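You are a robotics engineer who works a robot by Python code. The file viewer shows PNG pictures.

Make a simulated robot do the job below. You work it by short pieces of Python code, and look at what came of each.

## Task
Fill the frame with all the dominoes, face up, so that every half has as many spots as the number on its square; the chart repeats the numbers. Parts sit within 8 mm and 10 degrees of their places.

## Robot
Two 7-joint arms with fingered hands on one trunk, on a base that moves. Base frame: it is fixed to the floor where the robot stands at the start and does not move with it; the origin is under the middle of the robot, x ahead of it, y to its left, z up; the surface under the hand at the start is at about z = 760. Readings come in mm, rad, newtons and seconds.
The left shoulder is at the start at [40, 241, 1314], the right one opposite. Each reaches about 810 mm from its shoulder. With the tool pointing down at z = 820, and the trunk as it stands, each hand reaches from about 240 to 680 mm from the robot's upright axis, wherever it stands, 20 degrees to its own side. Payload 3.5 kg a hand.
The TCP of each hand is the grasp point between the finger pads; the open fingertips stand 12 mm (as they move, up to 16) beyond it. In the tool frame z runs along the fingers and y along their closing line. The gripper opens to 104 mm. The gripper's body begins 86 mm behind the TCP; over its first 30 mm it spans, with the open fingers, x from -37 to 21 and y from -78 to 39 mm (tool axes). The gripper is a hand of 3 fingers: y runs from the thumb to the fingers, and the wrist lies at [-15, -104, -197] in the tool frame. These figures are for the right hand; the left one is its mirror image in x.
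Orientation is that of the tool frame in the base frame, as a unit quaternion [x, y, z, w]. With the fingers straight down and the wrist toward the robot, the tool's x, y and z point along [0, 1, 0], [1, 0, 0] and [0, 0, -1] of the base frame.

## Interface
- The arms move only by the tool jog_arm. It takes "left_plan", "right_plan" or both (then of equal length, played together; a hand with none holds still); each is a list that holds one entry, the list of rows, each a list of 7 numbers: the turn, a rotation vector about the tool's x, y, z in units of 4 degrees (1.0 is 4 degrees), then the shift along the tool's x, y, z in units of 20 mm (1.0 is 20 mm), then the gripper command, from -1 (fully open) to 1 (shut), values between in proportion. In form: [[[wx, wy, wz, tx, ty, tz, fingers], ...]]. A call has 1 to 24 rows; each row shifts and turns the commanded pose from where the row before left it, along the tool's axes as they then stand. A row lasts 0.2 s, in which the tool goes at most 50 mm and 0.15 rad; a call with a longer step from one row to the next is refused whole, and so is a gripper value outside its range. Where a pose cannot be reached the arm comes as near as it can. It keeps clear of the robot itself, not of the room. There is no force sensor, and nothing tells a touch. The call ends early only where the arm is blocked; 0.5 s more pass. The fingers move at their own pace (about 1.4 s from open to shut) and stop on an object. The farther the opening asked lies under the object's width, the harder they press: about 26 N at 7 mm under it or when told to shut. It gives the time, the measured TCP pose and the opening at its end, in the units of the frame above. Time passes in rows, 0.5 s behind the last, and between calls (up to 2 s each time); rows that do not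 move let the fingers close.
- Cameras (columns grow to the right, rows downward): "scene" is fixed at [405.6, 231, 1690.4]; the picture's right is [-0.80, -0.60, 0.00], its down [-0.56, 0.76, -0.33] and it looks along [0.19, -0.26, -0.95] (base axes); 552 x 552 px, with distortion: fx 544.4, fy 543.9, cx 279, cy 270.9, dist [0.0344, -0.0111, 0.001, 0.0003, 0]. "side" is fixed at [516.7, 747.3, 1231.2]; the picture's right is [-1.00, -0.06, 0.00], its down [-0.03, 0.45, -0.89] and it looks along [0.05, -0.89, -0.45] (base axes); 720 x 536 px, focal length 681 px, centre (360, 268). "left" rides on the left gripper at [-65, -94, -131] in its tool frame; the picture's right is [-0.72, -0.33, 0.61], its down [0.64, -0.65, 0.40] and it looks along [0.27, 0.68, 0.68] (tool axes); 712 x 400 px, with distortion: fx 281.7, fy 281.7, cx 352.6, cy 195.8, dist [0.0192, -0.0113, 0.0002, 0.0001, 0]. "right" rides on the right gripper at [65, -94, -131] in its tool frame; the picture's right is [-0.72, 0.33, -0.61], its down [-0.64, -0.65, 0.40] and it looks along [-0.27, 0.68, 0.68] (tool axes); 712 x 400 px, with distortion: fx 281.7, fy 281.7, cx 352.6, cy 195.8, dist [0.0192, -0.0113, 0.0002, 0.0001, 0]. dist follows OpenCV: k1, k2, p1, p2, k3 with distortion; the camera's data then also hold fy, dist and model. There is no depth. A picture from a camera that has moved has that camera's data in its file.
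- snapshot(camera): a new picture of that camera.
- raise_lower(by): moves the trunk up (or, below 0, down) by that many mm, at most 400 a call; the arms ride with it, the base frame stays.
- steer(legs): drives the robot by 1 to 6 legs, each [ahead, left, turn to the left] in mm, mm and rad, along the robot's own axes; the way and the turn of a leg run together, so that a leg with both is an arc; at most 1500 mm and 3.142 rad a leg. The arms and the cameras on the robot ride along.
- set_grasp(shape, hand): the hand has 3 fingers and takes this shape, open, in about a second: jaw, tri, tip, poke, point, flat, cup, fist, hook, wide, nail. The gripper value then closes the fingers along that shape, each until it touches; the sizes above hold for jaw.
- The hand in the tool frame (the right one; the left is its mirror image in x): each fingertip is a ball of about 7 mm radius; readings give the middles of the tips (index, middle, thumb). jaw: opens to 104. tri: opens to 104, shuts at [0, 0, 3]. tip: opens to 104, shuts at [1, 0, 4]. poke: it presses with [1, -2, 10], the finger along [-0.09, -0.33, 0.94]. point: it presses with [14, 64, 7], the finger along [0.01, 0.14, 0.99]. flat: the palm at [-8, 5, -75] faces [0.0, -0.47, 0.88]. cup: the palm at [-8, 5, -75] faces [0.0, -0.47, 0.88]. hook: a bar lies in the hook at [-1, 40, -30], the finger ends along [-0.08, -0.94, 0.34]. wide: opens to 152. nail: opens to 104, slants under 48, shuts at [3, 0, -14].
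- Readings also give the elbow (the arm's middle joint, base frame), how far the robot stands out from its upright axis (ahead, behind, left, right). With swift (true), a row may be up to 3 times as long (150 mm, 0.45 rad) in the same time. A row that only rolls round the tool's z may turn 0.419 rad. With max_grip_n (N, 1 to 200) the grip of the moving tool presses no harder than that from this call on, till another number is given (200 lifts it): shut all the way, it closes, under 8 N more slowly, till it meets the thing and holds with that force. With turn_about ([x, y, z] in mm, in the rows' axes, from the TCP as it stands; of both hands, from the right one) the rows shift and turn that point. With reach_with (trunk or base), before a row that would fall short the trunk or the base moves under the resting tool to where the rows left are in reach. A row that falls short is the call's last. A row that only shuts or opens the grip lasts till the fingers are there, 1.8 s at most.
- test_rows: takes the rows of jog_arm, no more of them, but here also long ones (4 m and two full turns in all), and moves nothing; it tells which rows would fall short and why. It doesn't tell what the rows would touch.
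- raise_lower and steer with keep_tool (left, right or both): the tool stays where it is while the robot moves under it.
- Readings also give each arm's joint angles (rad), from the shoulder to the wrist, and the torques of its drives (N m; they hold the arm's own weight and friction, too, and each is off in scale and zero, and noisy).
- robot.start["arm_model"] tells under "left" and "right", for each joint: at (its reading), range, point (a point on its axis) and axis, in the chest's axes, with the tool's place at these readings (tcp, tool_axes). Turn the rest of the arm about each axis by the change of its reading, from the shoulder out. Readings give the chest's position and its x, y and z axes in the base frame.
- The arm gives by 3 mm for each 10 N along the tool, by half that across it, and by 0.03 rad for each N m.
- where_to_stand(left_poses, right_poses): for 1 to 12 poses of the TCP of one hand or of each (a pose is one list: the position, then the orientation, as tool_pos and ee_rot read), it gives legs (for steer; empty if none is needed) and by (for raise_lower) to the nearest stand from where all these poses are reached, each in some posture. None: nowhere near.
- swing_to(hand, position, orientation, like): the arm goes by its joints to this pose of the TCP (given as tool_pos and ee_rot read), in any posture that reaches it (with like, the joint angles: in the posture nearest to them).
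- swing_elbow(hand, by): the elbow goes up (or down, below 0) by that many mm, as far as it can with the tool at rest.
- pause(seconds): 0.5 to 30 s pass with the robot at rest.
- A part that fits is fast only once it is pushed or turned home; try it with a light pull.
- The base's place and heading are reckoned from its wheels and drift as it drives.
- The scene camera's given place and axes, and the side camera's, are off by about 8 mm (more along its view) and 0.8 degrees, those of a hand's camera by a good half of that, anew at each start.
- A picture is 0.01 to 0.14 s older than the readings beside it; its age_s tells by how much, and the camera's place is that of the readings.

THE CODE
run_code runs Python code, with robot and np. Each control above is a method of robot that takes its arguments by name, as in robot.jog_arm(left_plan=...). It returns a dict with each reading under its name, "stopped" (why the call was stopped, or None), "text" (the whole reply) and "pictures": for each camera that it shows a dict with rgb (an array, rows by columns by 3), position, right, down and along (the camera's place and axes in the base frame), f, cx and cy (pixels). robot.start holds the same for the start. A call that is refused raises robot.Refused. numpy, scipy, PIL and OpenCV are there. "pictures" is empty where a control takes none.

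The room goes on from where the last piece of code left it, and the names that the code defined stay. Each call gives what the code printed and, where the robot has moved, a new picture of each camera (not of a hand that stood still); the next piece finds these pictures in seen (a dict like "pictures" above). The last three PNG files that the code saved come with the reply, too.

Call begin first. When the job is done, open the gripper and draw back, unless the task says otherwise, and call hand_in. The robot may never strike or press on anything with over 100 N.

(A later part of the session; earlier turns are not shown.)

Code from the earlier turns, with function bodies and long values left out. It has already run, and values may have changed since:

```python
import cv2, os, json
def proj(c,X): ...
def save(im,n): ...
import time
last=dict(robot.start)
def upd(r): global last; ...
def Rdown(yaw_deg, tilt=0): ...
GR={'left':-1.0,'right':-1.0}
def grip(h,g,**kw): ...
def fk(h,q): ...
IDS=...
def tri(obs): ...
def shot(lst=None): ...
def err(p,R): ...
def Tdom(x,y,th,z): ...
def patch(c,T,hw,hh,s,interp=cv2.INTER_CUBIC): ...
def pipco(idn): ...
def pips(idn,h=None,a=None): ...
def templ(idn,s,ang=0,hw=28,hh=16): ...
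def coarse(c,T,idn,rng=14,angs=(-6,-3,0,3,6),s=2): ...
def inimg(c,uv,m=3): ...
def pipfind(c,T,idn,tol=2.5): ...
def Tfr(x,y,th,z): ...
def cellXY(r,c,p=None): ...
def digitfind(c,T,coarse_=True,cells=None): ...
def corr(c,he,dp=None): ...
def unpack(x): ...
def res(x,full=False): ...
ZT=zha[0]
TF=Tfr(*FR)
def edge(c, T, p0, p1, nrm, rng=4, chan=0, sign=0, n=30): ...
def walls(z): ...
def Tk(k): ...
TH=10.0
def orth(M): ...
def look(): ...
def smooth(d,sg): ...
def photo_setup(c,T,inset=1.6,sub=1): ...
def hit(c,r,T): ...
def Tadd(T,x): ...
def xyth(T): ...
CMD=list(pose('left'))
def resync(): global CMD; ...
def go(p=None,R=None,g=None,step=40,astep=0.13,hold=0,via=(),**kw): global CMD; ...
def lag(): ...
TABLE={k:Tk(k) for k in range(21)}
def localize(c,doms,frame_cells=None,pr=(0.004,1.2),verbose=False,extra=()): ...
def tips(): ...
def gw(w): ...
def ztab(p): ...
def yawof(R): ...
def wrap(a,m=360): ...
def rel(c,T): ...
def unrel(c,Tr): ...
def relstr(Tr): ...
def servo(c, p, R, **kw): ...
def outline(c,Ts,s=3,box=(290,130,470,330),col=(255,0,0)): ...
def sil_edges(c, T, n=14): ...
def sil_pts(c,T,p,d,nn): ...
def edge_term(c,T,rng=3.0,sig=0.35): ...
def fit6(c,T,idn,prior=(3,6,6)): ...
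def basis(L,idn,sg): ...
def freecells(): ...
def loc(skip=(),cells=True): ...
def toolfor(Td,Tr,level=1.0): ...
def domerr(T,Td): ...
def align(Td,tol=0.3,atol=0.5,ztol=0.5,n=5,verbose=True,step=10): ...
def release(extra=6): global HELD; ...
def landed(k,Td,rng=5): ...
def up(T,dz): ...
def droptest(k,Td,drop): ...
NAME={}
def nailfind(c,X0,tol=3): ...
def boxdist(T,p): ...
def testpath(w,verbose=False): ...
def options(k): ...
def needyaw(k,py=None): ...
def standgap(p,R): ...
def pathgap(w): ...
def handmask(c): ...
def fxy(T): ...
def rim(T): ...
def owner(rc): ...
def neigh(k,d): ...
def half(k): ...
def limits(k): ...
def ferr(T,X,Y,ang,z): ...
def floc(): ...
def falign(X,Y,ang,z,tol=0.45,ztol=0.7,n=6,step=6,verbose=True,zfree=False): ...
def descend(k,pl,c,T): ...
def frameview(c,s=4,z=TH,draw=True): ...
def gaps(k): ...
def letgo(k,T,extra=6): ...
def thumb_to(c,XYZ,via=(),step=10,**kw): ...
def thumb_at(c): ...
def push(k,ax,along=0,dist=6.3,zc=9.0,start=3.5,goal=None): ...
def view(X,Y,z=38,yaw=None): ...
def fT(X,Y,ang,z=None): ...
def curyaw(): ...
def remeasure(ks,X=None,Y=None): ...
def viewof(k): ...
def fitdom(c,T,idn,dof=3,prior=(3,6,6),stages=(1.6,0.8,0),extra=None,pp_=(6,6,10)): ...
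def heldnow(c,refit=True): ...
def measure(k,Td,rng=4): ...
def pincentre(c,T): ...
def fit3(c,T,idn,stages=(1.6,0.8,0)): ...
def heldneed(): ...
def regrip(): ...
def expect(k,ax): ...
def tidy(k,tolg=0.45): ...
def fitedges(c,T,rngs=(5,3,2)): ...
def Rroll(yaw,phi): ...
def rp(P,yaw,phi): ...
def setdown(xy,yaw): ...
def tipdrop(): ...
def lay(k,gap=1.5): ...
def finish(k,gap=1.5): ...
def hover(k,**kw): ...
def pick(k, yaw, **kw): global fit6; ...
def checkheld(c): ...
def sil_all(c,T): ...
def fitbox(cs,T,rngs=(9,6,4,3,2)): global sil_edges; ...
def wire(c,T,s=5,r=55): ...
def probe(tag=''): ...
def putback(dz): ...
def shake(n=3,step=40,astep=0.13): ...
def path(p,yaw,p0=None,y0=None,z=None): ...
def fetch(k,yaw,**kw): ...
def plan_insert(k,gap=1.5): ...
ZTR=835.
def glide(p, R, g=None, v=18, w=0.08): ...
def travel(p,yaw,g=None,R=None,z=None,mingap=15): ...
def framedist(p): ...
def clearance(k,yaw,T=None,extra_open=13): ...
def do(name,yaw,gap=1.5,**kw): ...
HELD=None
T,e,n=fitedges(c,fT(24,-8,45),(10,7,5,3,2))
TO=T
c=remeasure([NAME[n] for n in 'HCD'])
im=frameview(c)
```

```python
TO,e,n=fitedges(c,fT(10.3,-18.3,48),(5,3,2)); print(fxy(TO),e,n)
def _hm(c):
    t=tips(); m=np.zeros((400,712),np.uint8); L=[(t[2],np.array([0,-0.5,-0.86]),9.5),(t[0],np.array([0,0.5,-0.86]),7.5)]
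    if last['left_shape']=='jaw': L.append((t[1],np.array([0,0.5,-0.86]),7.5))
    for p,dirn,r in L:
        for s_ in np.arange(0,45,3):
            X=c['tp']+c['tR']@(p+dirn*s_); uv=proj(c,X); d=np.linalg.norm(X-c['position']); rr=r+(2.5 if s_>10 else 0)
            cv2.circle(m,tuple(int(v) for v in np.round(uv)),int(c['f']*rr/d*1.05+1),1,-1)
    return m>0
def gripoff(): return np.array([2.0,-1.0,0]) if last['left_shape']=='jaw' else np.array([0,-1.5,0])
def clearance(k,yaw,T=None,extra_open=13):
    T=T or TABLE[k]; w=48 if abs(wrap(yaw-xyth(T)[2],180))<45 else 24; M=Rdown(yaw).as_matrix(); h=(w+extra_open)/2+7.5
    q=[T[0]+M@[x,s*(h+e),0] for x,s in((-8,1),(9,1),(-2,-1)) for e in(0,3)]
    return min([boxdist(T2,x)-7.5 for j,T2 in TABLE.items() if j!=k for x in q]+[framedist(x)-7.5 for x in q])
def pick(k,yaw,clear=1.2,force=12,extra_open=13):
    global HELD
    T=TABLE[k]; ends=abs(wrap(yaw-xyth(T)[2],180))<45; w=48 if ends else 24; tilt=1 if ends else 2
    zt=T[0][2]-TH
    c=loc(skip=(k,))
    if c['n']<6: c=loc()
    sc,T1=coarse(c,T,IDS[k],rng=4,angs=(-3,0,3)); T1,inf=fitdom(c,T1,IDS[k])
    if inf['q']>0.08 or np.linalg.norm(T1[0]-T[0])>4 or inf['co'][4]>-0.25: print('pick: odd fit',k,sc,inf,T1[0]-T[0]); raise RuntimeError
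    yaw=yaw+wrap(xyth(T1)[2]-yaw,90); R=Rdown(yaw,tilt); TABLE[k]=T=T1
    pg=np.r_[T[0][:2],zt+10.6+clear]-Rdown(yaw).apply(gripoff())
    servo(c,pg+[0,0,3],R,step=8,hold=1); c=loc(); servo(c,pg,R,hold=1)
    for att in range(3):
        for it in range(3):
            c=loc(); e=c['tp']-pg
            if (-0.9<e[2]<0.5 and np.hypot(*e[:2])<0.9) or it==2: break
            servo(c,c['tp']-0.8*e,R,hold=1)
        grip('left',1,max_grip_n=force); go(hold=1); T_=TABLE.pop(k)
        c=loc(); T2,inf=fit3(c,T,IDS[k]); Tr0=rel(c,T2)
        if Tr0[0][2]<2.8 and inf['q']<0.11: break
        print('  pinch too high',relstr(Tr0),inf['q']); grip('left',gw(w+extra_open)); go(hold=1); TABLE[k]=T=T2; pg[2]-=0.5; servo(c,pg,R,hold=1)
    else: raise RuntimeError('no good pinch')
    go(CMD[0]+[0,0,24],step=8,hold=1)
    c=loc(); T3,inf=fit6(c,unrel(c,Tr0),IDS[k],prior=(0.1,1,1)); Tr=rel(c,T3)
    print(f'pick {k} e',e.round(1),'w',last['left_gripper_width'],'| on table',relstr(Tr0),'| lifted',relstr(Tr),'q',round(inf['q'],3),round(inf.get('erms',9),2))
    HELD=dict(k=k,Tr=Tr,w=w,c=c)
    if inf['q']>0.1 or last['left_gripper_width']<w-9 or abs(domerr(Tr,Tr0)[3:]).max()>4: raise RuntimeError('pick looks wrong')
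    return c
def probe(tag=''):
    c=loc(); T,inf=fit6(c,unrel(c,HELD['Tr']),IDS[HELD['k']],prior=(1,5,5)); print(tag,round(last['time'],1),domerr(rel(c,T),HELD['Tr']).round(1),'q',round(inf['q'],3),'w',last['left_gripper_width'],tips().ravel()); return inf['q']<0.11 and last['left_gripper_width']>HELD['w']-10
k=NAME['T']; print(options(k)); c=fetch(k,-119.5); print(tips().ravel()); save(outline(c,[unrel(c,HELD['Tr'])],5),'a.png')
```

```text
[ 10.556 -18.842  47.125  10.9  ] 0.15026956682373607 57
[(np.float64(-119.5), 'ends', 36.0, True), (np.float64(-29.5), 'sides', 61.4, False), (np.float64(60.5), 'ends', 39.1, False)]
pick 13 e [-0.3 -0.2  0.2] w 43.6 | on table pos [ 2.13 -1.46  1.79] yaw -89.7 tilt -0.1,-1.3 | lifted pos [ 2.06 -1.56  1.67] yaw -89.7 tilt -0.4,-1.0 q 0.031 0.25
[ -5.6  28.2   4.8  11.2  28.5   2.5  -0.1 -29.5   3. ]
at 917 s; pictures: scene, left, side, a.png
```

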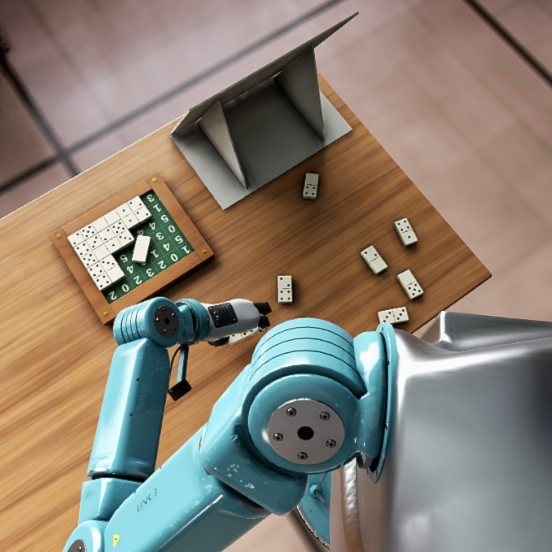

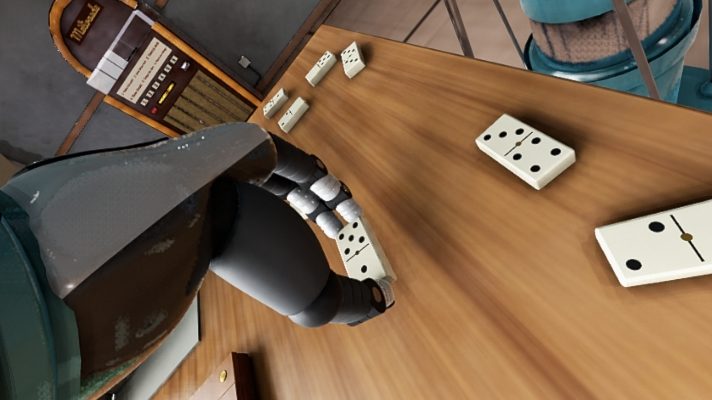

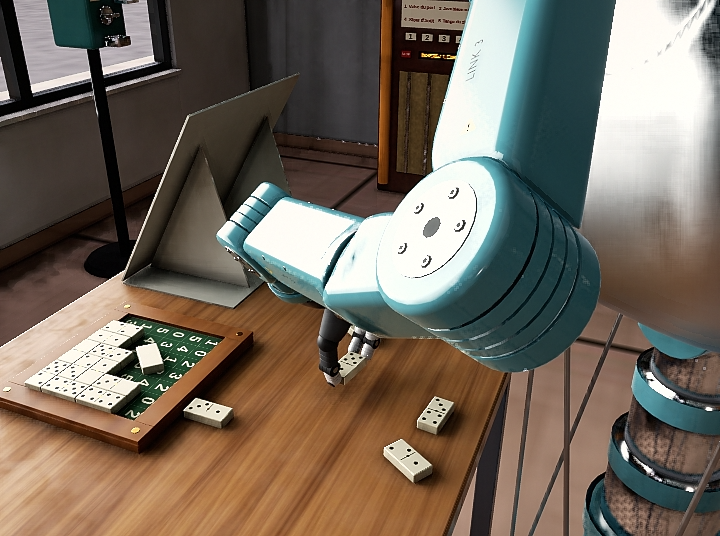

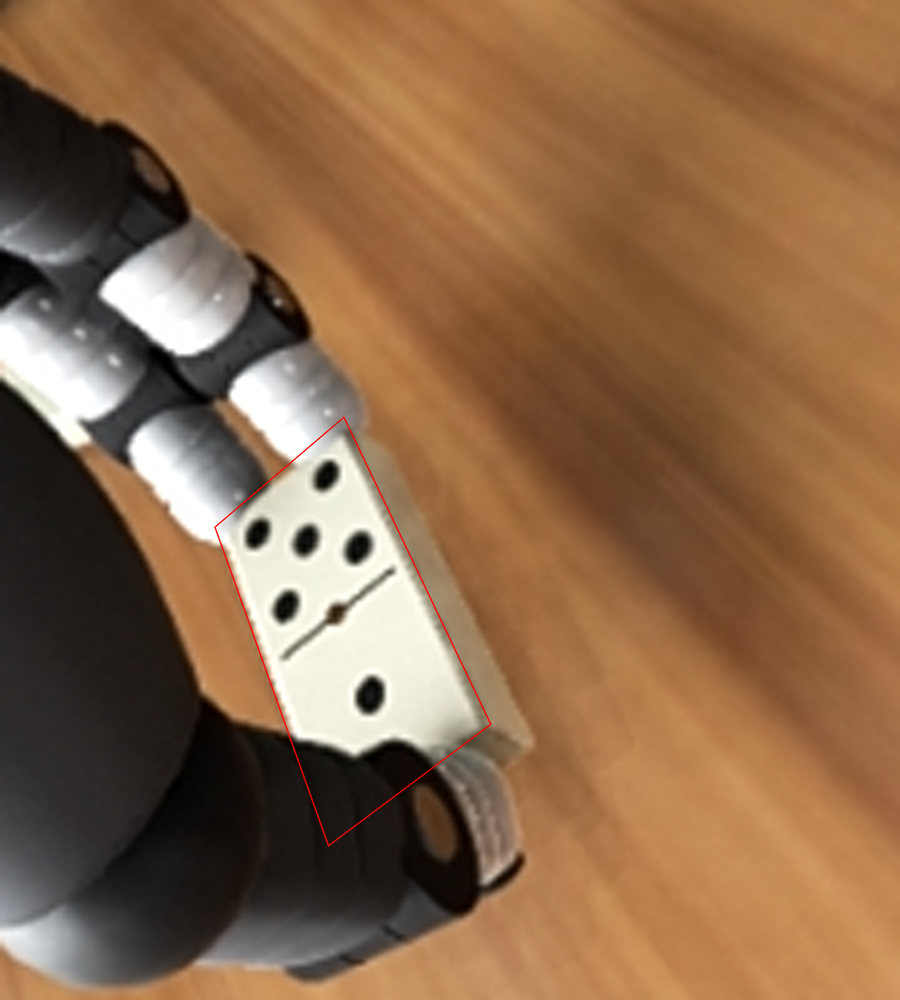

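```python
zl=CMD[0][2]-16; go((600,130,zl+4),Rdown(-90,1),step=15,astep=0.08,hold=1); probe()
def endurance(n):
    for i in range(n):
        for p,y in(((650,320,zl),-20),((620,110,zl+6),-50)):
            testpath([(np.array(p,float),Rdown(y,1))])
            glide(CMD[0]+[0,0,8],CMD[1],v=10); glide(np.array(p)+[0,0,8],Rdown(y,1),v=18); glide(p,CMD[1],v=10)
            if not probe(): return False
    return True
t0=time.time(); print(endurance(10),time.time()-t0)
```

```text
919.0 [-0.1 -0.1  0.1  0.1  0.1  0.1] q 0.031 w 43.6 [ -5.6  28.2   4.8  11.2  28.5   2.5  -0.1 -29.5   3. ]
 925.0 [ 0.1 -0.1 -0.3 -0.8  0.1  0.4] q 0.036 w 43.3 [ -5.6  28.2   4.8  10.6  27.4   3.7  -1.5 -29.9   3.7]
 929.9 [ 0.6  0.2 -0.9 -0.8 -0.1  0.3] q 0.049 w 43.3 [ -5.6  28.2   4.8  10.6  27.4   3.7  -1.5 -29.9   3.7]
 934.8 [ 0.2 -0.1 -0.4 -0.9  0.   0.4] q 0.037 w 43.3 [ -5.6  28.2   4.8  10.6  27.4   3.7  -1.5 -29.9   3.7]
 940.1 [ 0.8  0.2 -2.6 -4.8  0.  -0.1] q 0.062 w 43.1 [ -6.8  28.2   4.3  10.7  28.1   3.8  -1.2 -29.3   3.2]
 945.2 [ 0.1 -0.2 -1.6 -4.8  0.9  0.8] q 0.04 w 43.1 [ -5.8  26.9   4.1  10.7  28.1   3.8  -1.2 -29.3   3.2]
 950.2 [ 0.8  0.5 -2.9 -5.2  0.4 -0.1] q 0.07 w 42.8 [ -5.8  26.9   4.1  10.7  28.1   3.8  -0.2 -29.4   3. ]
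 955.0 [ 0.4  0.2 -2.5 -5.   1.2  0. ] q 0.045 w 42.9 [ -5.8  26.9   4.1  10.7  28.1   3.8  -0.2 -29.4   3. ]
 960.3 [-5.9  4.1  0.   0.6  0.7 -2.2] q 0.019 w 0.0 [-6.   4.5  4.1 10.2  2.1  3.   1.3 -3.8  2.5]
False 63.29495024681091
at 960 s; pictures: scene, left, side
```

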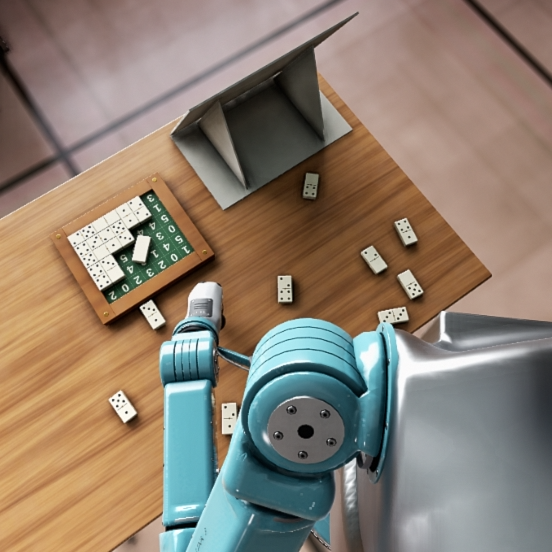

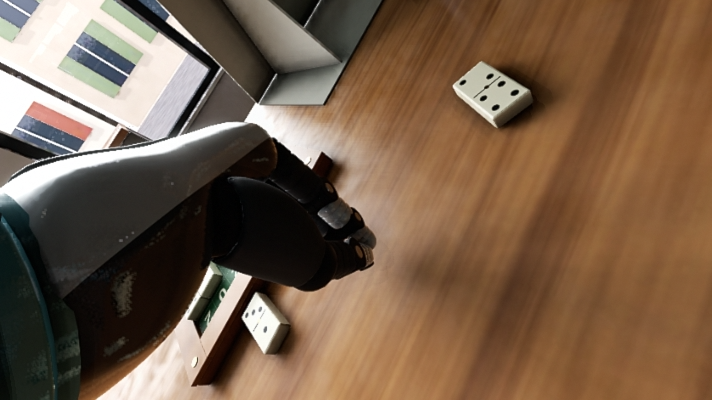

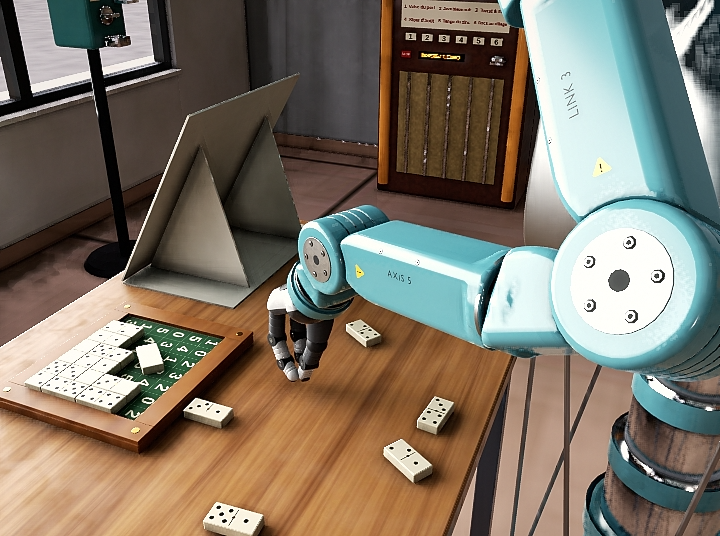

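```python
def refind(k,xy,rng=22,ths=range(-180,180,10)):
    c=loc(skip=(k,)); best=(9,)
    for th in ths:
        sc,T1=coarse(c,Tdom(*xy,th,ZT),IDS[k],rng=rng,angs=(-2.5,2.5))
        if -sc<best[0]: best=(-sc,T1)
    T1,inf=fitdom(c,best[1],IDS[k]); TABLE[k]=T1; print('found',xyth(T1),round(-best[0],2),round(inf['q'],3))
HELD=None; travel((660,330,835),-20,g=gw(90)); refind(k,(655,305))
y=wrap(xyth(TABLE[k])[2]+20,180)-20
c=fetch(k,y,force=200); print(tips().ravel())
zl=CMD[0][2]-20
def endurance(n):
    for i in range(n):
        for p,y in(((650,320,zl),-20),((620,110,zl+3),-50)):
            testpath([(np.array(p,float),Rdown(y,1))])
            glide(CMD[0]+[0,0,4],CMD[1],v=10); glide(np.array(p)+[0,0,4],Rdown(y,1),v=18); glide(p,CMD[1],v=10)
            if not probe(): return False
    return True
go(CMD[0]-[0,0,20],step=6,hold=1); probe()
t0=time.time(); print(endurance(8),time.time()-t0)
```

```text
found [657.785 314.59  -15.817] 0.91 0.025
pick 13 e [-0.2 -0.7  0.5] w 38.7 | on table pos [ 2.79 -1.52  1.85] yaw -88.9 tilt 0.1,-1.2 | lifted pos [ 2.63 -1.75  1.56] yaw -89.4 tilt 2.6,-1.0 q 0.041 0.43
Traceback (most recent call last):
  File "code72", line 10, in <module>
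    c=fetch(k,y,force=200); print(tips().ravel())
  File "code63", line 15, in fetch
    return pick(k,yaw,**kw)
  File "code70", line 41, in pick
    if inf['q']>0.1 or last['left_gripper_width']<w-9 or abs(domerr(Tr,Tr0)[3:]).max()>4: raise RuntimeError('pick looks wrong')
                                                                                          ^^^^^^^^^^^^^^^^^^^^^^^^^^^^^^^^^^^^^^
RuntimeError: pick looks wrong
at 973 s; pictures: scene, left, side
```

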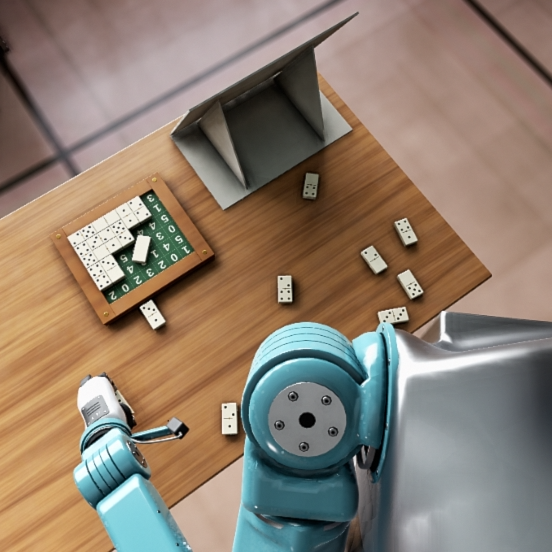

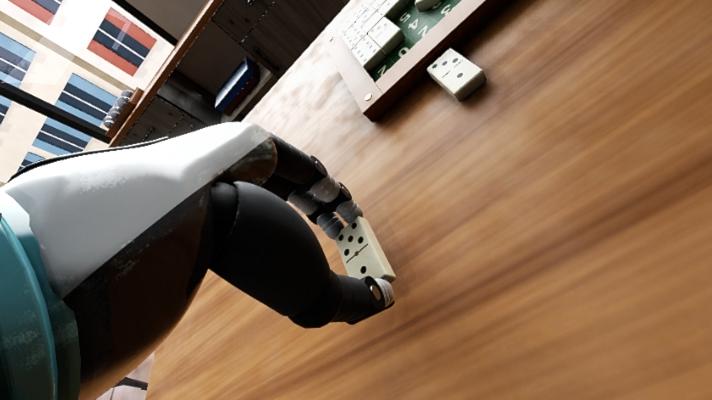

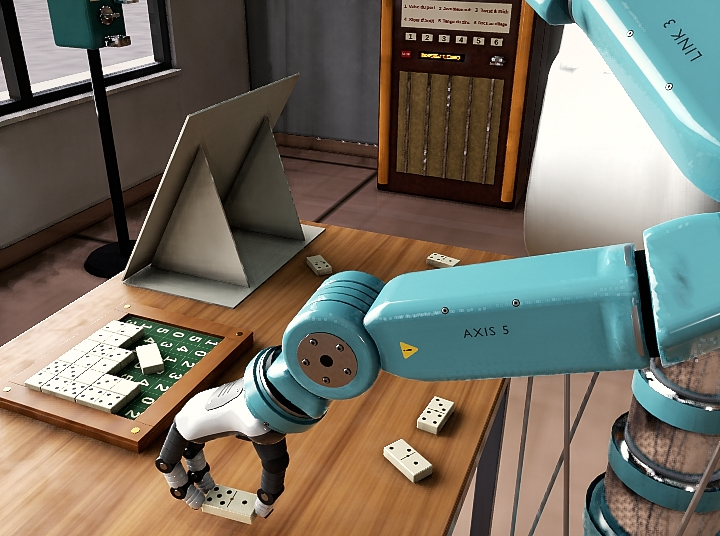

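```python
def probe(tag=''):
    c=loc(); T,inf=fit6(c,unrel(c,HELD['Tr']),IDS[HELD['k']],prior=(1,5,5)); print(tag,round(last['time'],1),domerr(rel(c,T),HELD['Tr']).round(1),'q',round(inf['q'],3),'w',last['left_gripper_width'],tips().ravel()); return inf['q']<0.11 and last['left_gripper_width']>HELD['w']-14
zl=CMD[0][2]-19
def endurance(n):
    for i in range(n):
        for p,y in(((650,320,zl),-20),((620,110,zl+3),-50)):
            testpath([(np.array(p,float),Rdown(y,1))])
            glide(CMD[0]+[0,0,4],CMD[1],v=10); glide(np.array(p)+[0,0,4],Rdown(y,1),v=18); glide(p,CMD[1],v=10)
            if not probe(): return False
    return True
go(CMD[0]-[0,0,19],step=6,hold=1); probe()
t0=time.time(); print(endurance(8),time.time()-t0)
```

```text
973.9 [-0.4 -0.3  0.5  0.   0.3  0.1] q 0.04 w 38.7 [ -5.5  27.5   3.8  10.9  27.6   4.2  -0.9 -30.3   3.4]
 976.1 [-0.5  0.1  0.7  0.1  0.5 -1.5] q 0.039 w 38.4 [ -5.5  27.5   3.8  10.9  27.6   4.2   1.1 -30.5   2. ]
 980.9 [-0.4 -0.1  0.   1.8 -0.3  0.7] q 0.049 w 38.4 [ -4.6  26.7   3.9  11.5  27.    3.1  -1.5 -30.2   3.8]
 985.8 [-0.7 -1.3 -0.1  2.9 -0.5  3. ] q 0.043 w 37.7 [ -4.8  27.    4.   10.9  26.    3.1  -3.1 -29.4   1.9]
 990.7 [-0.6 -0.1 -0.1  2.5 -0.3 -0.3] q 0.051 w 37.8 [ -6.6  25.8   3.6  11.2  26.7   2.5   0.2 -29.6   3.2]
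 995.8 [-0.6 -0.9 -0.4  2.1 -0.9  0.7] q 0.04 w 37.7 [ -6.6  25.8   3.6  10.6  26.4   2.9  -1.  -29.4   3.4]
 1001.0 [-0.3 -0.3 -0.5  2.3 -0.6 -0.7] q 0.049 w 37.8 [ -6.6  25.8   3.6  11.   26.8   3.    0.  -29.6   2.6]
 1006.1 [-0.7 -1.   0.3  1.5  0.2  1. ] q 0.036 w 37.8 [ -5.4  26.2   3.5  11.   26.8   3.   -0.8 -29.5   3.1]
 1010.8 [-0.1 -0.2 -0.5  1.4  0.1 -0.9] q 0.044 w 37.4 [ -5.4  26.2   3.5   9.8  27.2   3.8   0.1 -30.7   3.2]
 1015.8 [-0.2 -0.8 -0.5  1.  -0.2  0.2] q 0.044 w 37.5 [ -5.4  26.2   3.5  10.8  27.    3.1  -1.6 -29.8   3. ]
 1020.8 [ 0.  -0.5 -1.1  1.8 -0.8  0.1] q 0.055 w 37.6 [ -6.6  26.7   3.8  10.8  27.    3.1  -1.6 -29.8   3. ]
 1026.2 [-0.7 -0.5  0.   1.9 -0.1 -0.3] q 0.042 w 37.3 [ -6.6  26.7   3.8  10.8  27.3   3.4   0.4 -29.6   2.4]
 1031.0 [-0.4 -0.5 -0.4  2.1 -0.3 -0.1] q 0.054 w 37.3 [ -6.6  26.7   3.8  10.8  27.3   3.4   0.4 -29.6   2.4]
 1036.2 [-0.5 -1.2 -0.4  2.6 -0.6  1.1] q 0.043 w 38.0 [ -6.6  26.7   3.8  11.1  26.4   2.7  -0.8 -29.7   2.7]
 1041.1 [-0.4 -0.7 -0.9  1.7 -0.7 -0.9] q 0.053 w 37.7 [ -6.6  26.7   3.8   9.6  26.9   2.9  -2.4 -29.8   3.4]
 1046.3 [-0.5 -1.  -0.7  1.3 -0.6 -0.2] q 0.044 w 37.8 [ -6.6  26.7   3.8   9.7  26.5   2.8  -0.5 -30.    3.4]
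 1051.2 [ 0.4 -0.9 -1.7  1.8 -0.7  0.4] q 0.056 w 37.0 [ -5.5  27.3   3.9   9.7  26.5   2.8  -0.5 -30.3   2.8]
True 141.7260673046112
at 1051 s; pictures: scene, left, side
```

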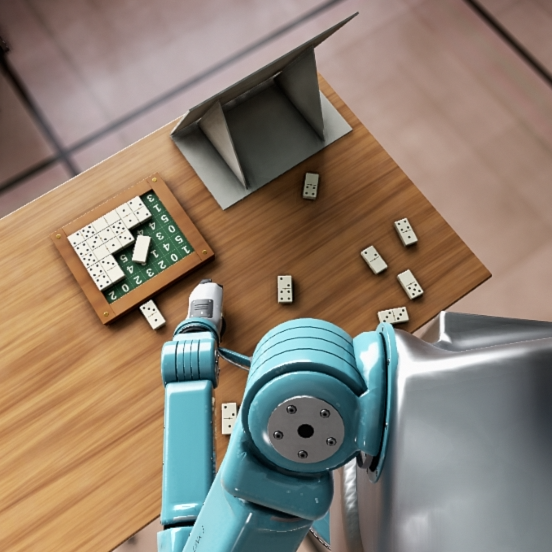

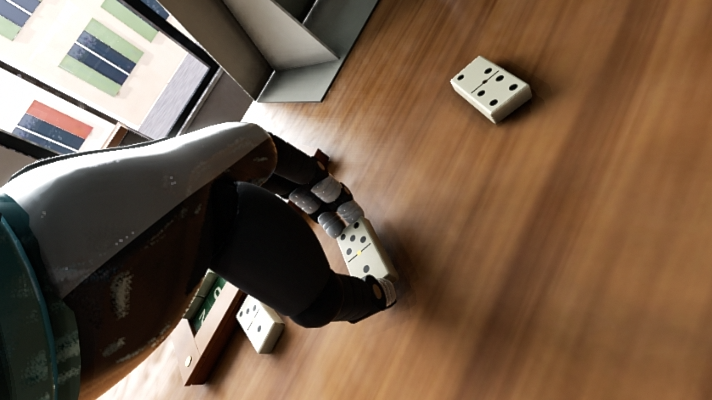

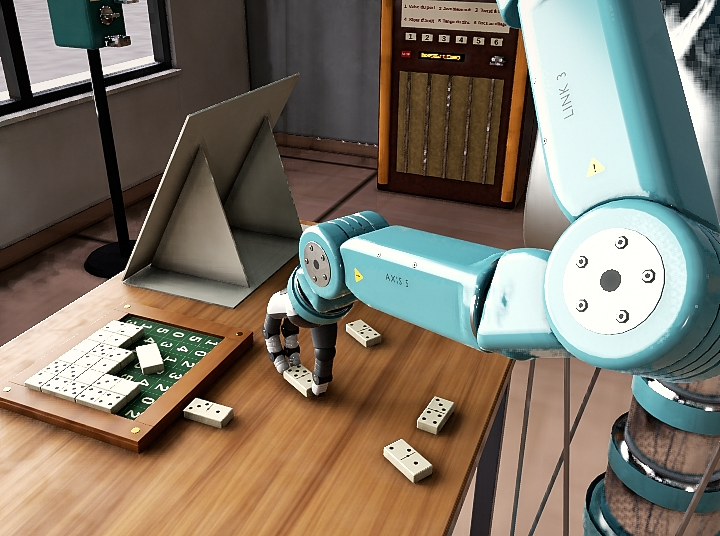

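```python
GUNDER=None
def closeon(w,force):
    if GUNDER is None: grip('left',1,max_grip_n=force)
    else: grip('left',gw(w-GUNDER),max_grip_n=200)
    go(hold=2)
def pick(k,yaw,clear=1.2,force=200,extra_open=13):
    global HELD
    T=TABLE[k]; ends=abs(wrap(yaw-xyth(T)[2],180))<45; w=48 if ends else 24; tilt=1 if ends else 2
    zt=T[0][2]-TH
    c=loc(skip=(k,))
    if c['n']<6: c=loc()
    sc,T1=coarse(c,T,IDS[k],rng=4,angs=(-3,0,3)); T1,inf=fitdom(c,T1,IDS[k])
    if inf['q']>0.08 or np.linalg.norm(T1[0]-T[0])>4 or inf['co'][4]>-0.25: print('pick: odd fit',k,sc,inf,T1[0]-T[0]); raise RuntimeError
    yaw=yaw+wrap(xyth(T1)[2]-yaw,90); R=Rdown(yaw,tilt); TABLE[k]=T=T1
    pg=np.r_[T[0][:2],zt+10.6+clear]-Rdown(yaw).apply(gripoff())
    servo(c,pg+[0,0,3],R,step=8,hold=1); c=loc(); servo(c,pg,R,hold=1)
    for att in range(3):
        for it in range(3):
            c=loc(); e=c['tp']-pg
            if (-0.9<e[2]<0.5 and np.hypot(*e[:2])<0.9) or it==2: break
            servo(c,c['tp']-0.8*e,R,hold=1)
        closeon(w,force); T_=TABLE.pop(k)
        c=loc(); T2,inf=fit3(c,T,IDS[k]); Tr0=rel(c,T2)
        if Tr0[0][2]<2.8 and inf['q']<0.11: break
        print('  pinch too high',relstr(Tr0),inf['q']); grip('left',gw(w+extra_open)); go(hold=1); TABLE[k]=T=T2; pg[2]-=0.5; servo(c,pg,R,hold=1)
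    else: raise RuntimeError('no good pinch')
    go(CMD[0]+[0,0,24],step=8,hold=1)
    c=loc(); T3,inf=fit6(c,unrel(c,Tr0),IDS[k],prior=(0.1,1,1)); Tr=rel(c,T3)
    print(f'pick {k} e',e.round(1),'w',last['left_gripper_width'],'| on table',relstr(Tr0),'| lifted',relstr(Tr),'q',round(inf['q'],3),round(inf.get('erms',9),2))
    HELD=dict(k=k,Tr=Tr,w=w,c=c)
    if inf['q']>0.1 or last['left_gripper_width']<w-13 or abs(domerr(Tr,Tr0)[3:]).max()>4.5: raise RuntimeError('pick looks wrong')
    return c
putback(6); GUNDER=4
c=fetch(k,wrap(xyth(TABLE[k])[2]+50,180)-50); zl=CMD[0][2]-19; go(CMD[0]-[0,0,19],step=6,hold=1); probe()
t0=time.time(); print(endurance(8),time.time()-t0)
```

```text
back [622.325 112.524 -49.666] 0.028
pick 13 e [-0.7  0.5  0.2] w 44.1 | on table pos [ 2.23 -2.18  1.99] yaw -89.4 tilt 0.0,-0.6 | lifted pos [ 2.21 -2.46  2.01] yaw -89.7 tilt 2.1,-0.2 q 0.051 0.12
 1066.1 [-0.2 -0.2  0.3  0.   0.2  0.1] q 0.05 w 44.1 [ -5.9  28.8   4.3  11.6  28.9   4.2  -0.4 -31.    2.7]
 1070.9 [-0.2 -0.2  0.3 -0.1  0.2  0.1] q 0.034 w 44.1 [ -5.9  28.8   4.3  11.6  28.9   4.2  -0.4 -31.    2.7]
 1075.6 [ 0.2  0.1 -0.4 -0.2 -0.2 -0.1] q 0.05 w 44.1 [ -5.9  28.8   4.3  11.6  28.9   4.2  -0.4 -31.    2.7]
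 1080.3 [ 0.  -0.  -0.1 -0.3  0.1  0.1] q 0.035 w 44.0 [ -5.9  28.8   4.3  11.6  28.9   4.2  -0.4 -31.    2.7]
 1085.3 [ 0.4  0.2 -0.7 -0.2 -0.4 -0.1] q 0.051 w 44.0 [ -5.9  28.8   4.3  11.6  28.9   4.2  -0.4 -31.    2.7]
 1090.0 [ 0.1 -0.  -0.4 -0.4 -0.1  0.1] q 0.035 w 44.0 [ -5.9  28.8   4.3  11.6  28.9   4.2  -0.4 -31.    2.7]
 1094.7 [ 0.6  0.3 -1.1 -0.2 -0.5 -0.2] q 0.051 w 44.0 [ -5.9  28.8   4.3  11.6  28.9   4.2  -0.4 -31.    2.7]
 1099.6 [ 0.2 -0.1 -0.5 -0.2 -0.1  0.2] q 0.034 w 44.0 [ -5.9  28.8   4.3  11.6  28.9   4.2  -0.4 -31.    2.7]
 1104.9 [ 0.3 -0.  -0.7 -0.  -0.2  0. ] q 0.051 w 44.0 [ -5.9  28.8   4.3  11.6  28.9   4.2  -0.4 -31.    2.7]
 1109.8 [ 0.1 -0.2 -0.5 -0.1  0.   0.2] q 0.037 w 44.0 [ -5.9  28.8   4.3  10.9  27.9   3.5  -0.4 -31.    2.7]
 1114.8 [ 0.1 -0.2 -0.6 -0.2 -0.1  0.1] q 0.052 w 44.0 [ -5.9  28.8   4.3  10.9  27.9   3.5  -0.4 -31.    2.7]
 1119.7 [ 0.2  0.1 -1.9 -3.1  1.   0.8] q 0.04 w 43.8 [ -5.9  28.8   4.3  10.9  27.9   3.5  -0.4 -31.    2.7]
 1124.5 [ 0.2 -0.  -1.9 -3.4  0.8  0.5] q 0.063 w 43.8 [ -5.9  28.8   4.3  10.9  27.9   3.5  -0.4 -31.    2.7]
 1129.4 [ 0.3  0.1 -2.1 -3.3  1.   0.8] q 0.04 w 43.8 [ -5.9  28.8   4.3  10.9  27.9   3.5  -0.4 -31.    2.7]
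 1134.5 [ 0.4  0.1 -2.3 -3.7  0.8  0.4] q 0.065 w 43.8 [ -5.9  28.8   4.3  10.9  27.9   3.5  -0.4 -31.    2.7]
 1139.5 [ 0.4  0.1 -2.4 -3.5  1.1  0.8] q 0.045 w 43.8 [ -5.9  28.8   4.3  10.9  27.9   3.5  -0.4 -31.    2.7]
 1144.2 [ 0.4  0.  -2.4 -3.8  1.   0.5] q 0.067 w 43.8 [ -5.9  28.8   4.3  10.9  27.9   3.5  -0.4 -31.    2.7]
True 127.01032590866089
at 1144 s; pictures: scene, left, side
```

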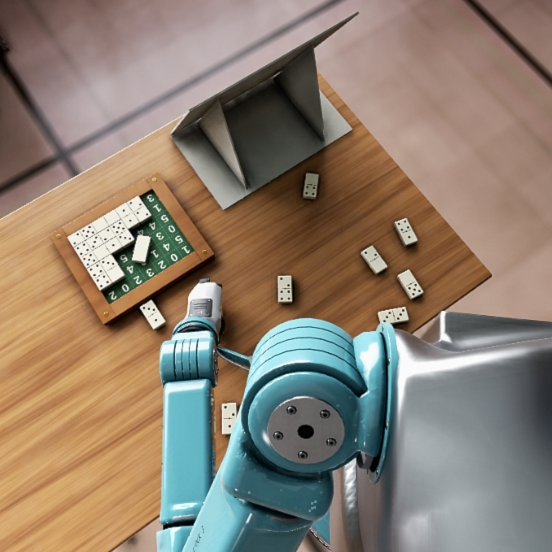

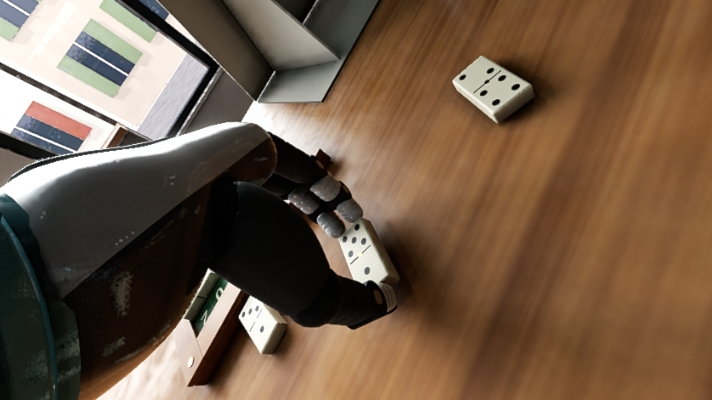

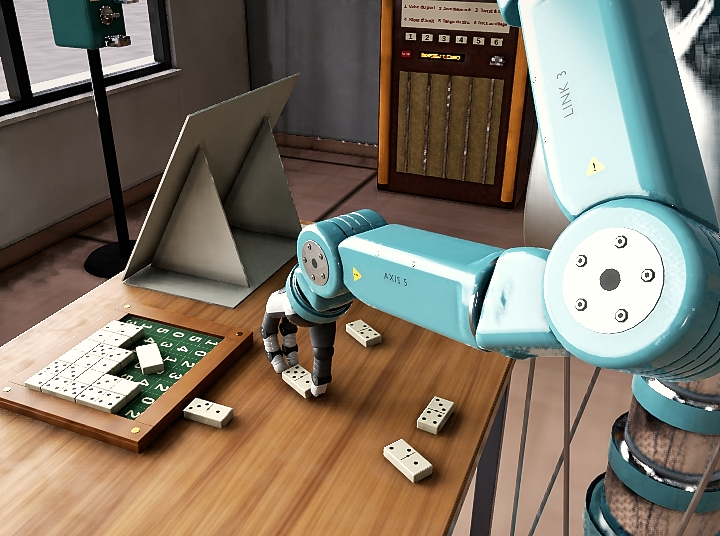

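```python
def fetch(k,yaw,**kw):
    T=TABLE[k]; w=48 if abs(wrap(yaw-xyth(T)[2],180))<45 else 24
    assert clearance(k,yaw)>4, 'neighbour too near'
    travel(np.r_[T[0][:2],T[0][2]+20],yaw,g=gw(w+13)); kw.setdefault('force',200); kw.setdefault('clear',0.8)
    return pick(k,yaw,**kw)
ZTR=818.; GUNDER=5
putback(3)
c=fetch(k,wrap(xyth(TABLE[k])[2]+90+130,180)-130); zl=CMD[0][2]-19; go(CMD[0]-[0,0,19],step=6,hold=1); probe()
print(endurance(4))
go((650,250,CMD[0][2]),Rdown(-20,2),step=15,astep=0.07,hold=1); putback(6)
def dt(yaw,drop=9.3):
    T0=TABLE[k]; pick_=fetch(k,yaw); go(CMD[0]-[0,0,24-drop],step=6,hold=1); c=loc(); T,inf=heldnow(c); release(6); go(CMD[0]+[0,0,20],step=10,hold=1)
    Td=Tdom(*xyth(T),T0[0][2]); c,T1,inf=landed(k,Td); TABLE[k]=T1; d=Rdown(yaw).inv().apply(T1[0]-Td[0])
    print('   drop',round(T[0][2]-T0[0][2],1),'right,ahead,turn',round(-d[0],2),round(d[1],2),round(wrap(xyth(T1)[2]-xyth(Td)[2]),1))
for i in range(3): dt(wrap(xyth(TABLE[k])[2]+90+50,180)-50)
for i in range(4): dt(wrap(xyth(TABLE[k])[2]+130,180)-130)
```

```text
back [622.092 112.969 -48.344] 0.029
pick 13 e [ 0.6 -0.3 -0.5] w 19.1 | on table pos [ 1.32 -2.35  0.86] yaw 0.5 tilt -0.2,-2.0 | lifted pos [ 0.52 -4.51  1.02] yaw 0.5 tilt 5.9,-4.9 q 0.036 0.3
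Traceback (most recent call last):
  File "code75", line 9, in <module>
    c=fetch(k,wrap(xyth(TABLE[k])[2]+90+130,180)-130); zl=CMD[0][2]-19; go(CMD[0]-[0,0,19],step=6,hold=1); probe()
  File "code75", line 6, in fetch
    return pick(k,yaw,**kw)
  File "code74", line 32, in pick
    if inf['q']>0.1 or last['left_gripper_width']<w-13 or abs(domerr(Tr,Tr0)[3:]).max()>4.5: raise RuntimeError('pick looks wrong')
                                                                                             ^^^^^^^^^^^^^^^^^^^^^^^^^^^^^^^^^^^^^^
RuntimeError: pick looks wrong
at 1160 s; pictures: scene, left, side
```

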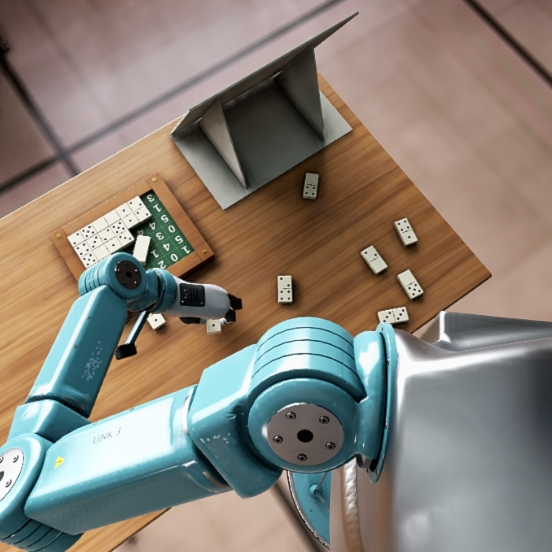

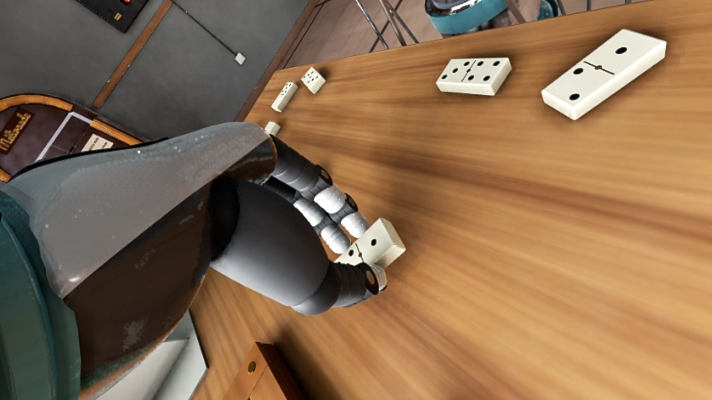

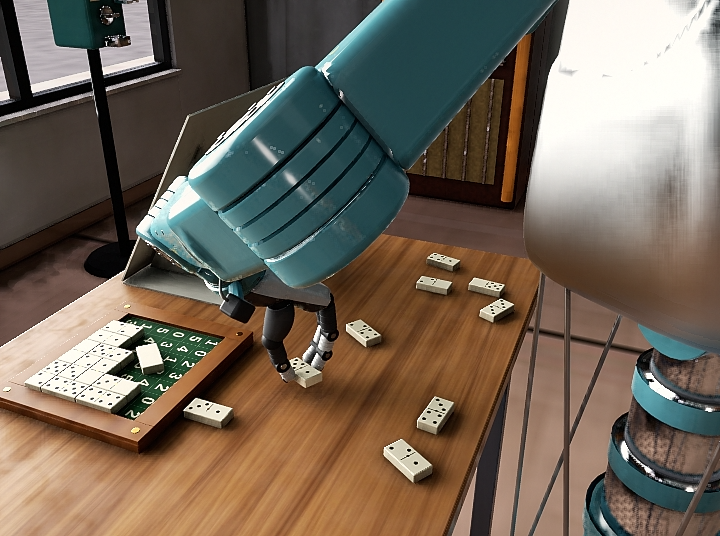

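```python
print(tips().ravel()); c=loc(); T,inf=fit6(c,unrel(c,HELD['Tr']),IDS[k],prior=(1,5,5)); HELD['Tr']=rel(c,T); print(relstr(HELD['Tr'])); save(outline(c,[T],5),'a.png')
zl=CMD[0][2]-16; go(CMD[0]-[0,0,16],step=6,hold=1); go((620,120,zl),Rdown(-70,2),astep=0.07,hold=1); probe()
print(endurance(3))
```

```text
[ -5.5  15.9   3.6  10.6  14.5   4.6  -0.6 -19.8   3.1]
pos [ 1.05 -3.69  2.19] yaw 0.8 tilt 5.4,-4.4
 1165.4 [-1.   0.4  0.5 -0.5  3.2 -0. ] q 0.055 w 19.7 [ -5.5  15.9   3.6  11.2  15.1   4.1  -0.9 -20.    2.8]
 1170.9 [-2.5  0.2  0.1 12.  -6.7  3.5] q 0.131 w 17.9 [ -5.7  13.7   3.9  11.2  15.1   4.1  -0.6 -17.3   3.3]
False
at 1171 s; pictures: scene, left, side, a.png
```

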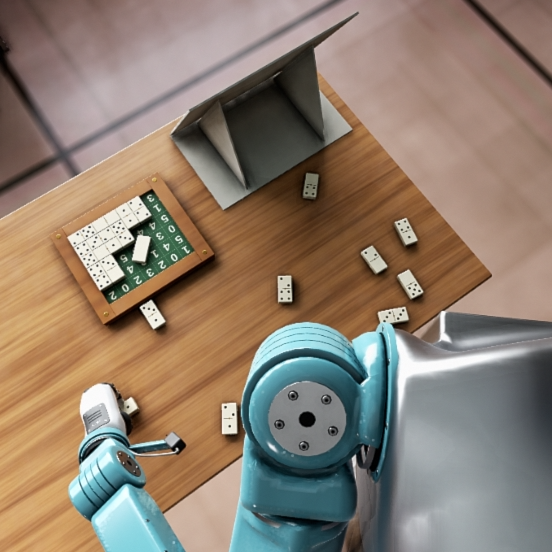

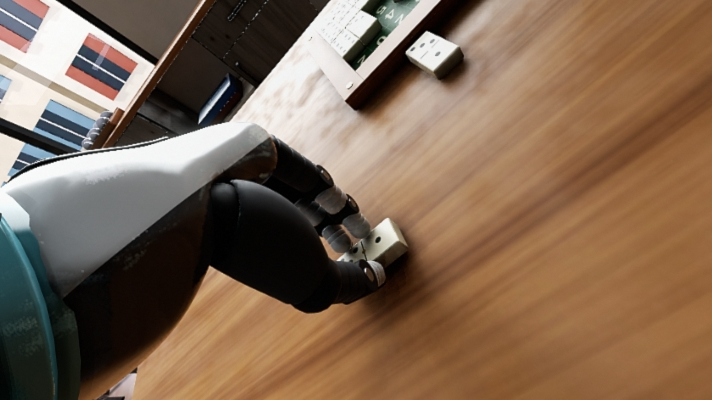

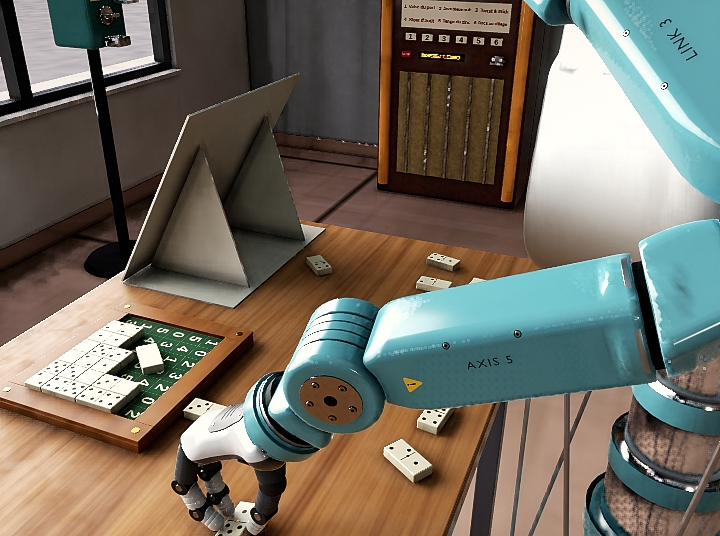

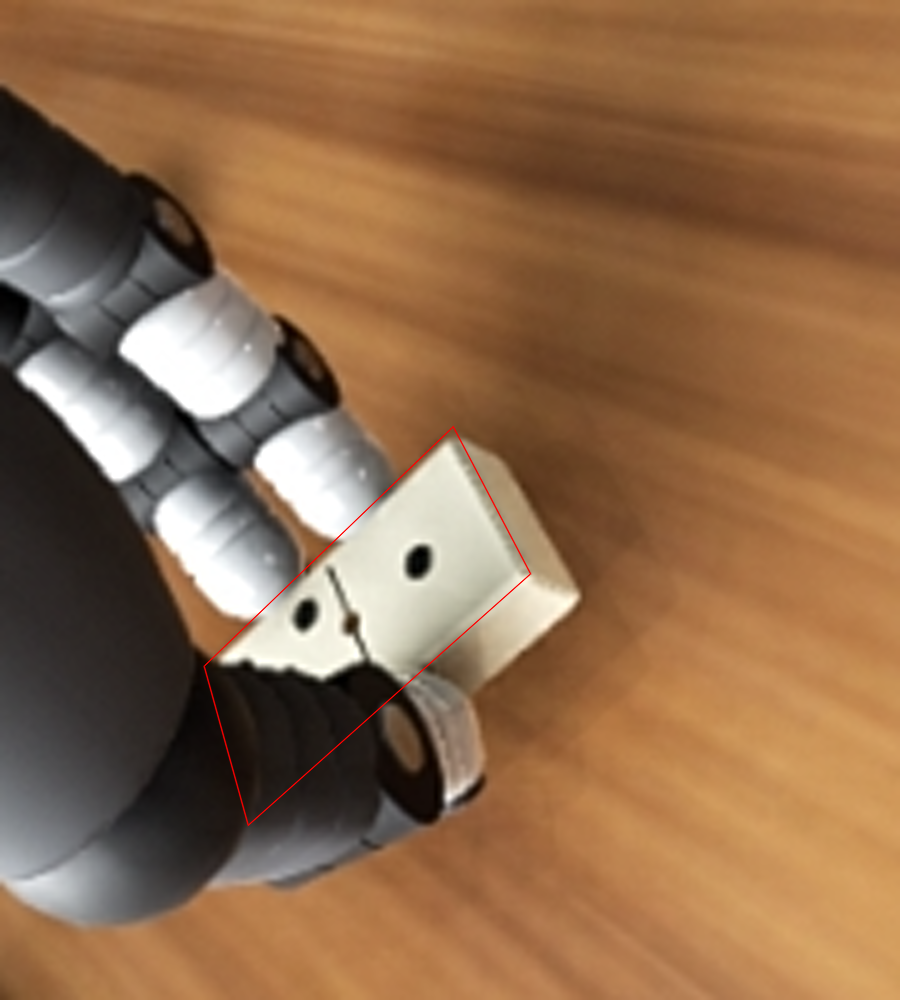

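```python
putback(5)
GUNDER=None
def relax(u=4.5): grip('left',gw(HELD['w']-u)); go(hold=1)
def dt(yaw,drop=9.3,rl=True):
    T0=TABLE[k]; pick_=fetch(k,yaw,clear=1.0); go(CMD[0]-[0,0,24-drop],step=6,hold=1)
    if rl: relax(); probe('  relaxed')
    c=loc(); T,inf=heldnow(c); release(6); go(CMD[0]+[0,0,20],step=10,hold=1)
    Td=Tdom(*xyth(T),T0[0][2]); c,T1,inf=landed(k,Td); TABLE[k]=T1; d=Rdown(yaw).inv().apply(T1[0]-Td[0])
    print('   drop',round(T[0][2]-T0[0][2],1),'right,ahead,turn',round(-d[0],2),round(d[1],2),round(wrap(xyth(T1)[2]-xyth(Td)[2]),1))
for rl in(True,True,True,False,False,False): dt(wrap(xyth(TABLE[k])[2]+60,180)-60,rl=rl)
```

```text
back [652.828 321.434  68.458] 0.024
pick 13 e [ 0.4 -0.1  0.4] w 38.1 | on table pos [ 1.45 -2.64  1.66] yaw 90.4 tilt 0.3,-1.2 | lifted pos [ 1.4  -2.74  1.5 ] yaw 90.4 tilt 0.1,-0.7 q 0.029 0.04
  relaxed 1188.3 [-0.3  0.2  0.5  1.1 -0.7  0.2] q 0.028 w 43.5 [ -6.1  28.    4.3  11.5  28.6   3.6  -0.8 -30.4   2.6]
   drop 9.7 right,ahead,turn -0.44 0.46 -1.5
pick 13 e [ 0.  -0.   0.4] w 37.9 | on table pos [ 2.5  -1.76  2.17] yaw 90.1 tilt -0.2,-1.2 | lifted pos [ 2.42 -1.88  1.99] yaw 90.1 tilt -0.1,-1.2 q 0.027 0.13
  relaxed 1200.9 [ 0.7  0.6  0.6  1.9 -1.  -0.2] q 0.026 w 45.8 [ -6.5  28.3   3.4  10.9  29.8   4.3  -0.4 -32.6   3.5]
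   drop 9.8 right,ahead,turn -0.43 0.69 2.0
pick 13 e [-0.   0.6 -0.3] w 39.8 | on table pos [ 2.23 -0.88  1.08] yaw 91.3 tilt 0.1,-0.8 | lifted pos [ 2.81 -0.83  1.13] yaw 90.0 tilt 0.4,-0.6 q 0.027 0.1
  relaxed 1213.7 [ 0.7  0.6 -0.2  2.2 -0.1  0.2] q 0.027 w 42.5 [ -5.7  28.8   3.7  11.3  29.    4.    0.1 -29.2   2.8]
   drop 9.5 right,ahead,turn 2.89 0.98 0.5
  pinch too high pos [ 4.76 -1.6   1.16] yaw 90.1 tilt -0.1,-0.9 0.21994130111822785
pick 13 e [-0.6 -0.3  0.3] w 37.7 | on table pos [ 1.94 -1.62  1.72] yaw 91.4 tilt 0.0,-1.0 | lifted pos [ 1.88 -1.64  1.69] yaw 91.2 tilt 1.2,-0.5 q 0.028 0.05
   drop 8.3 right,ahead,turn 7.78 -0.77 -10.8
pick 13 e [ 0.2 -0.1 -0. ] w 37.7 | on table pos [ 1.44 -3.14  1.16] yaw 92.0 tilt 0.1,-0.9 | lifted pos [ 1.4  -3.19  1.12] yaw 91.7 tilt 1.2,-0.3 q 0.029 0.07
   drop 8.1 right,ahead,turn 4.28 -0.81 -3.1
pick 13 e [-0.4 -0.2  0.1] w 37.1 | on table pos [ 2.2  -2.31  1.56] yaw 91.5 tilt -0.1,-1.0 | lifted pos [ 2.17 -2.41  1.51] yaw 91.3 tilt 0.4,-0.5 q 0.031 0.1
   drop 9.4 right,ahead,turn 0.07 -0.2 -0.7
at 1255 s; pictures: scene, left, side
```

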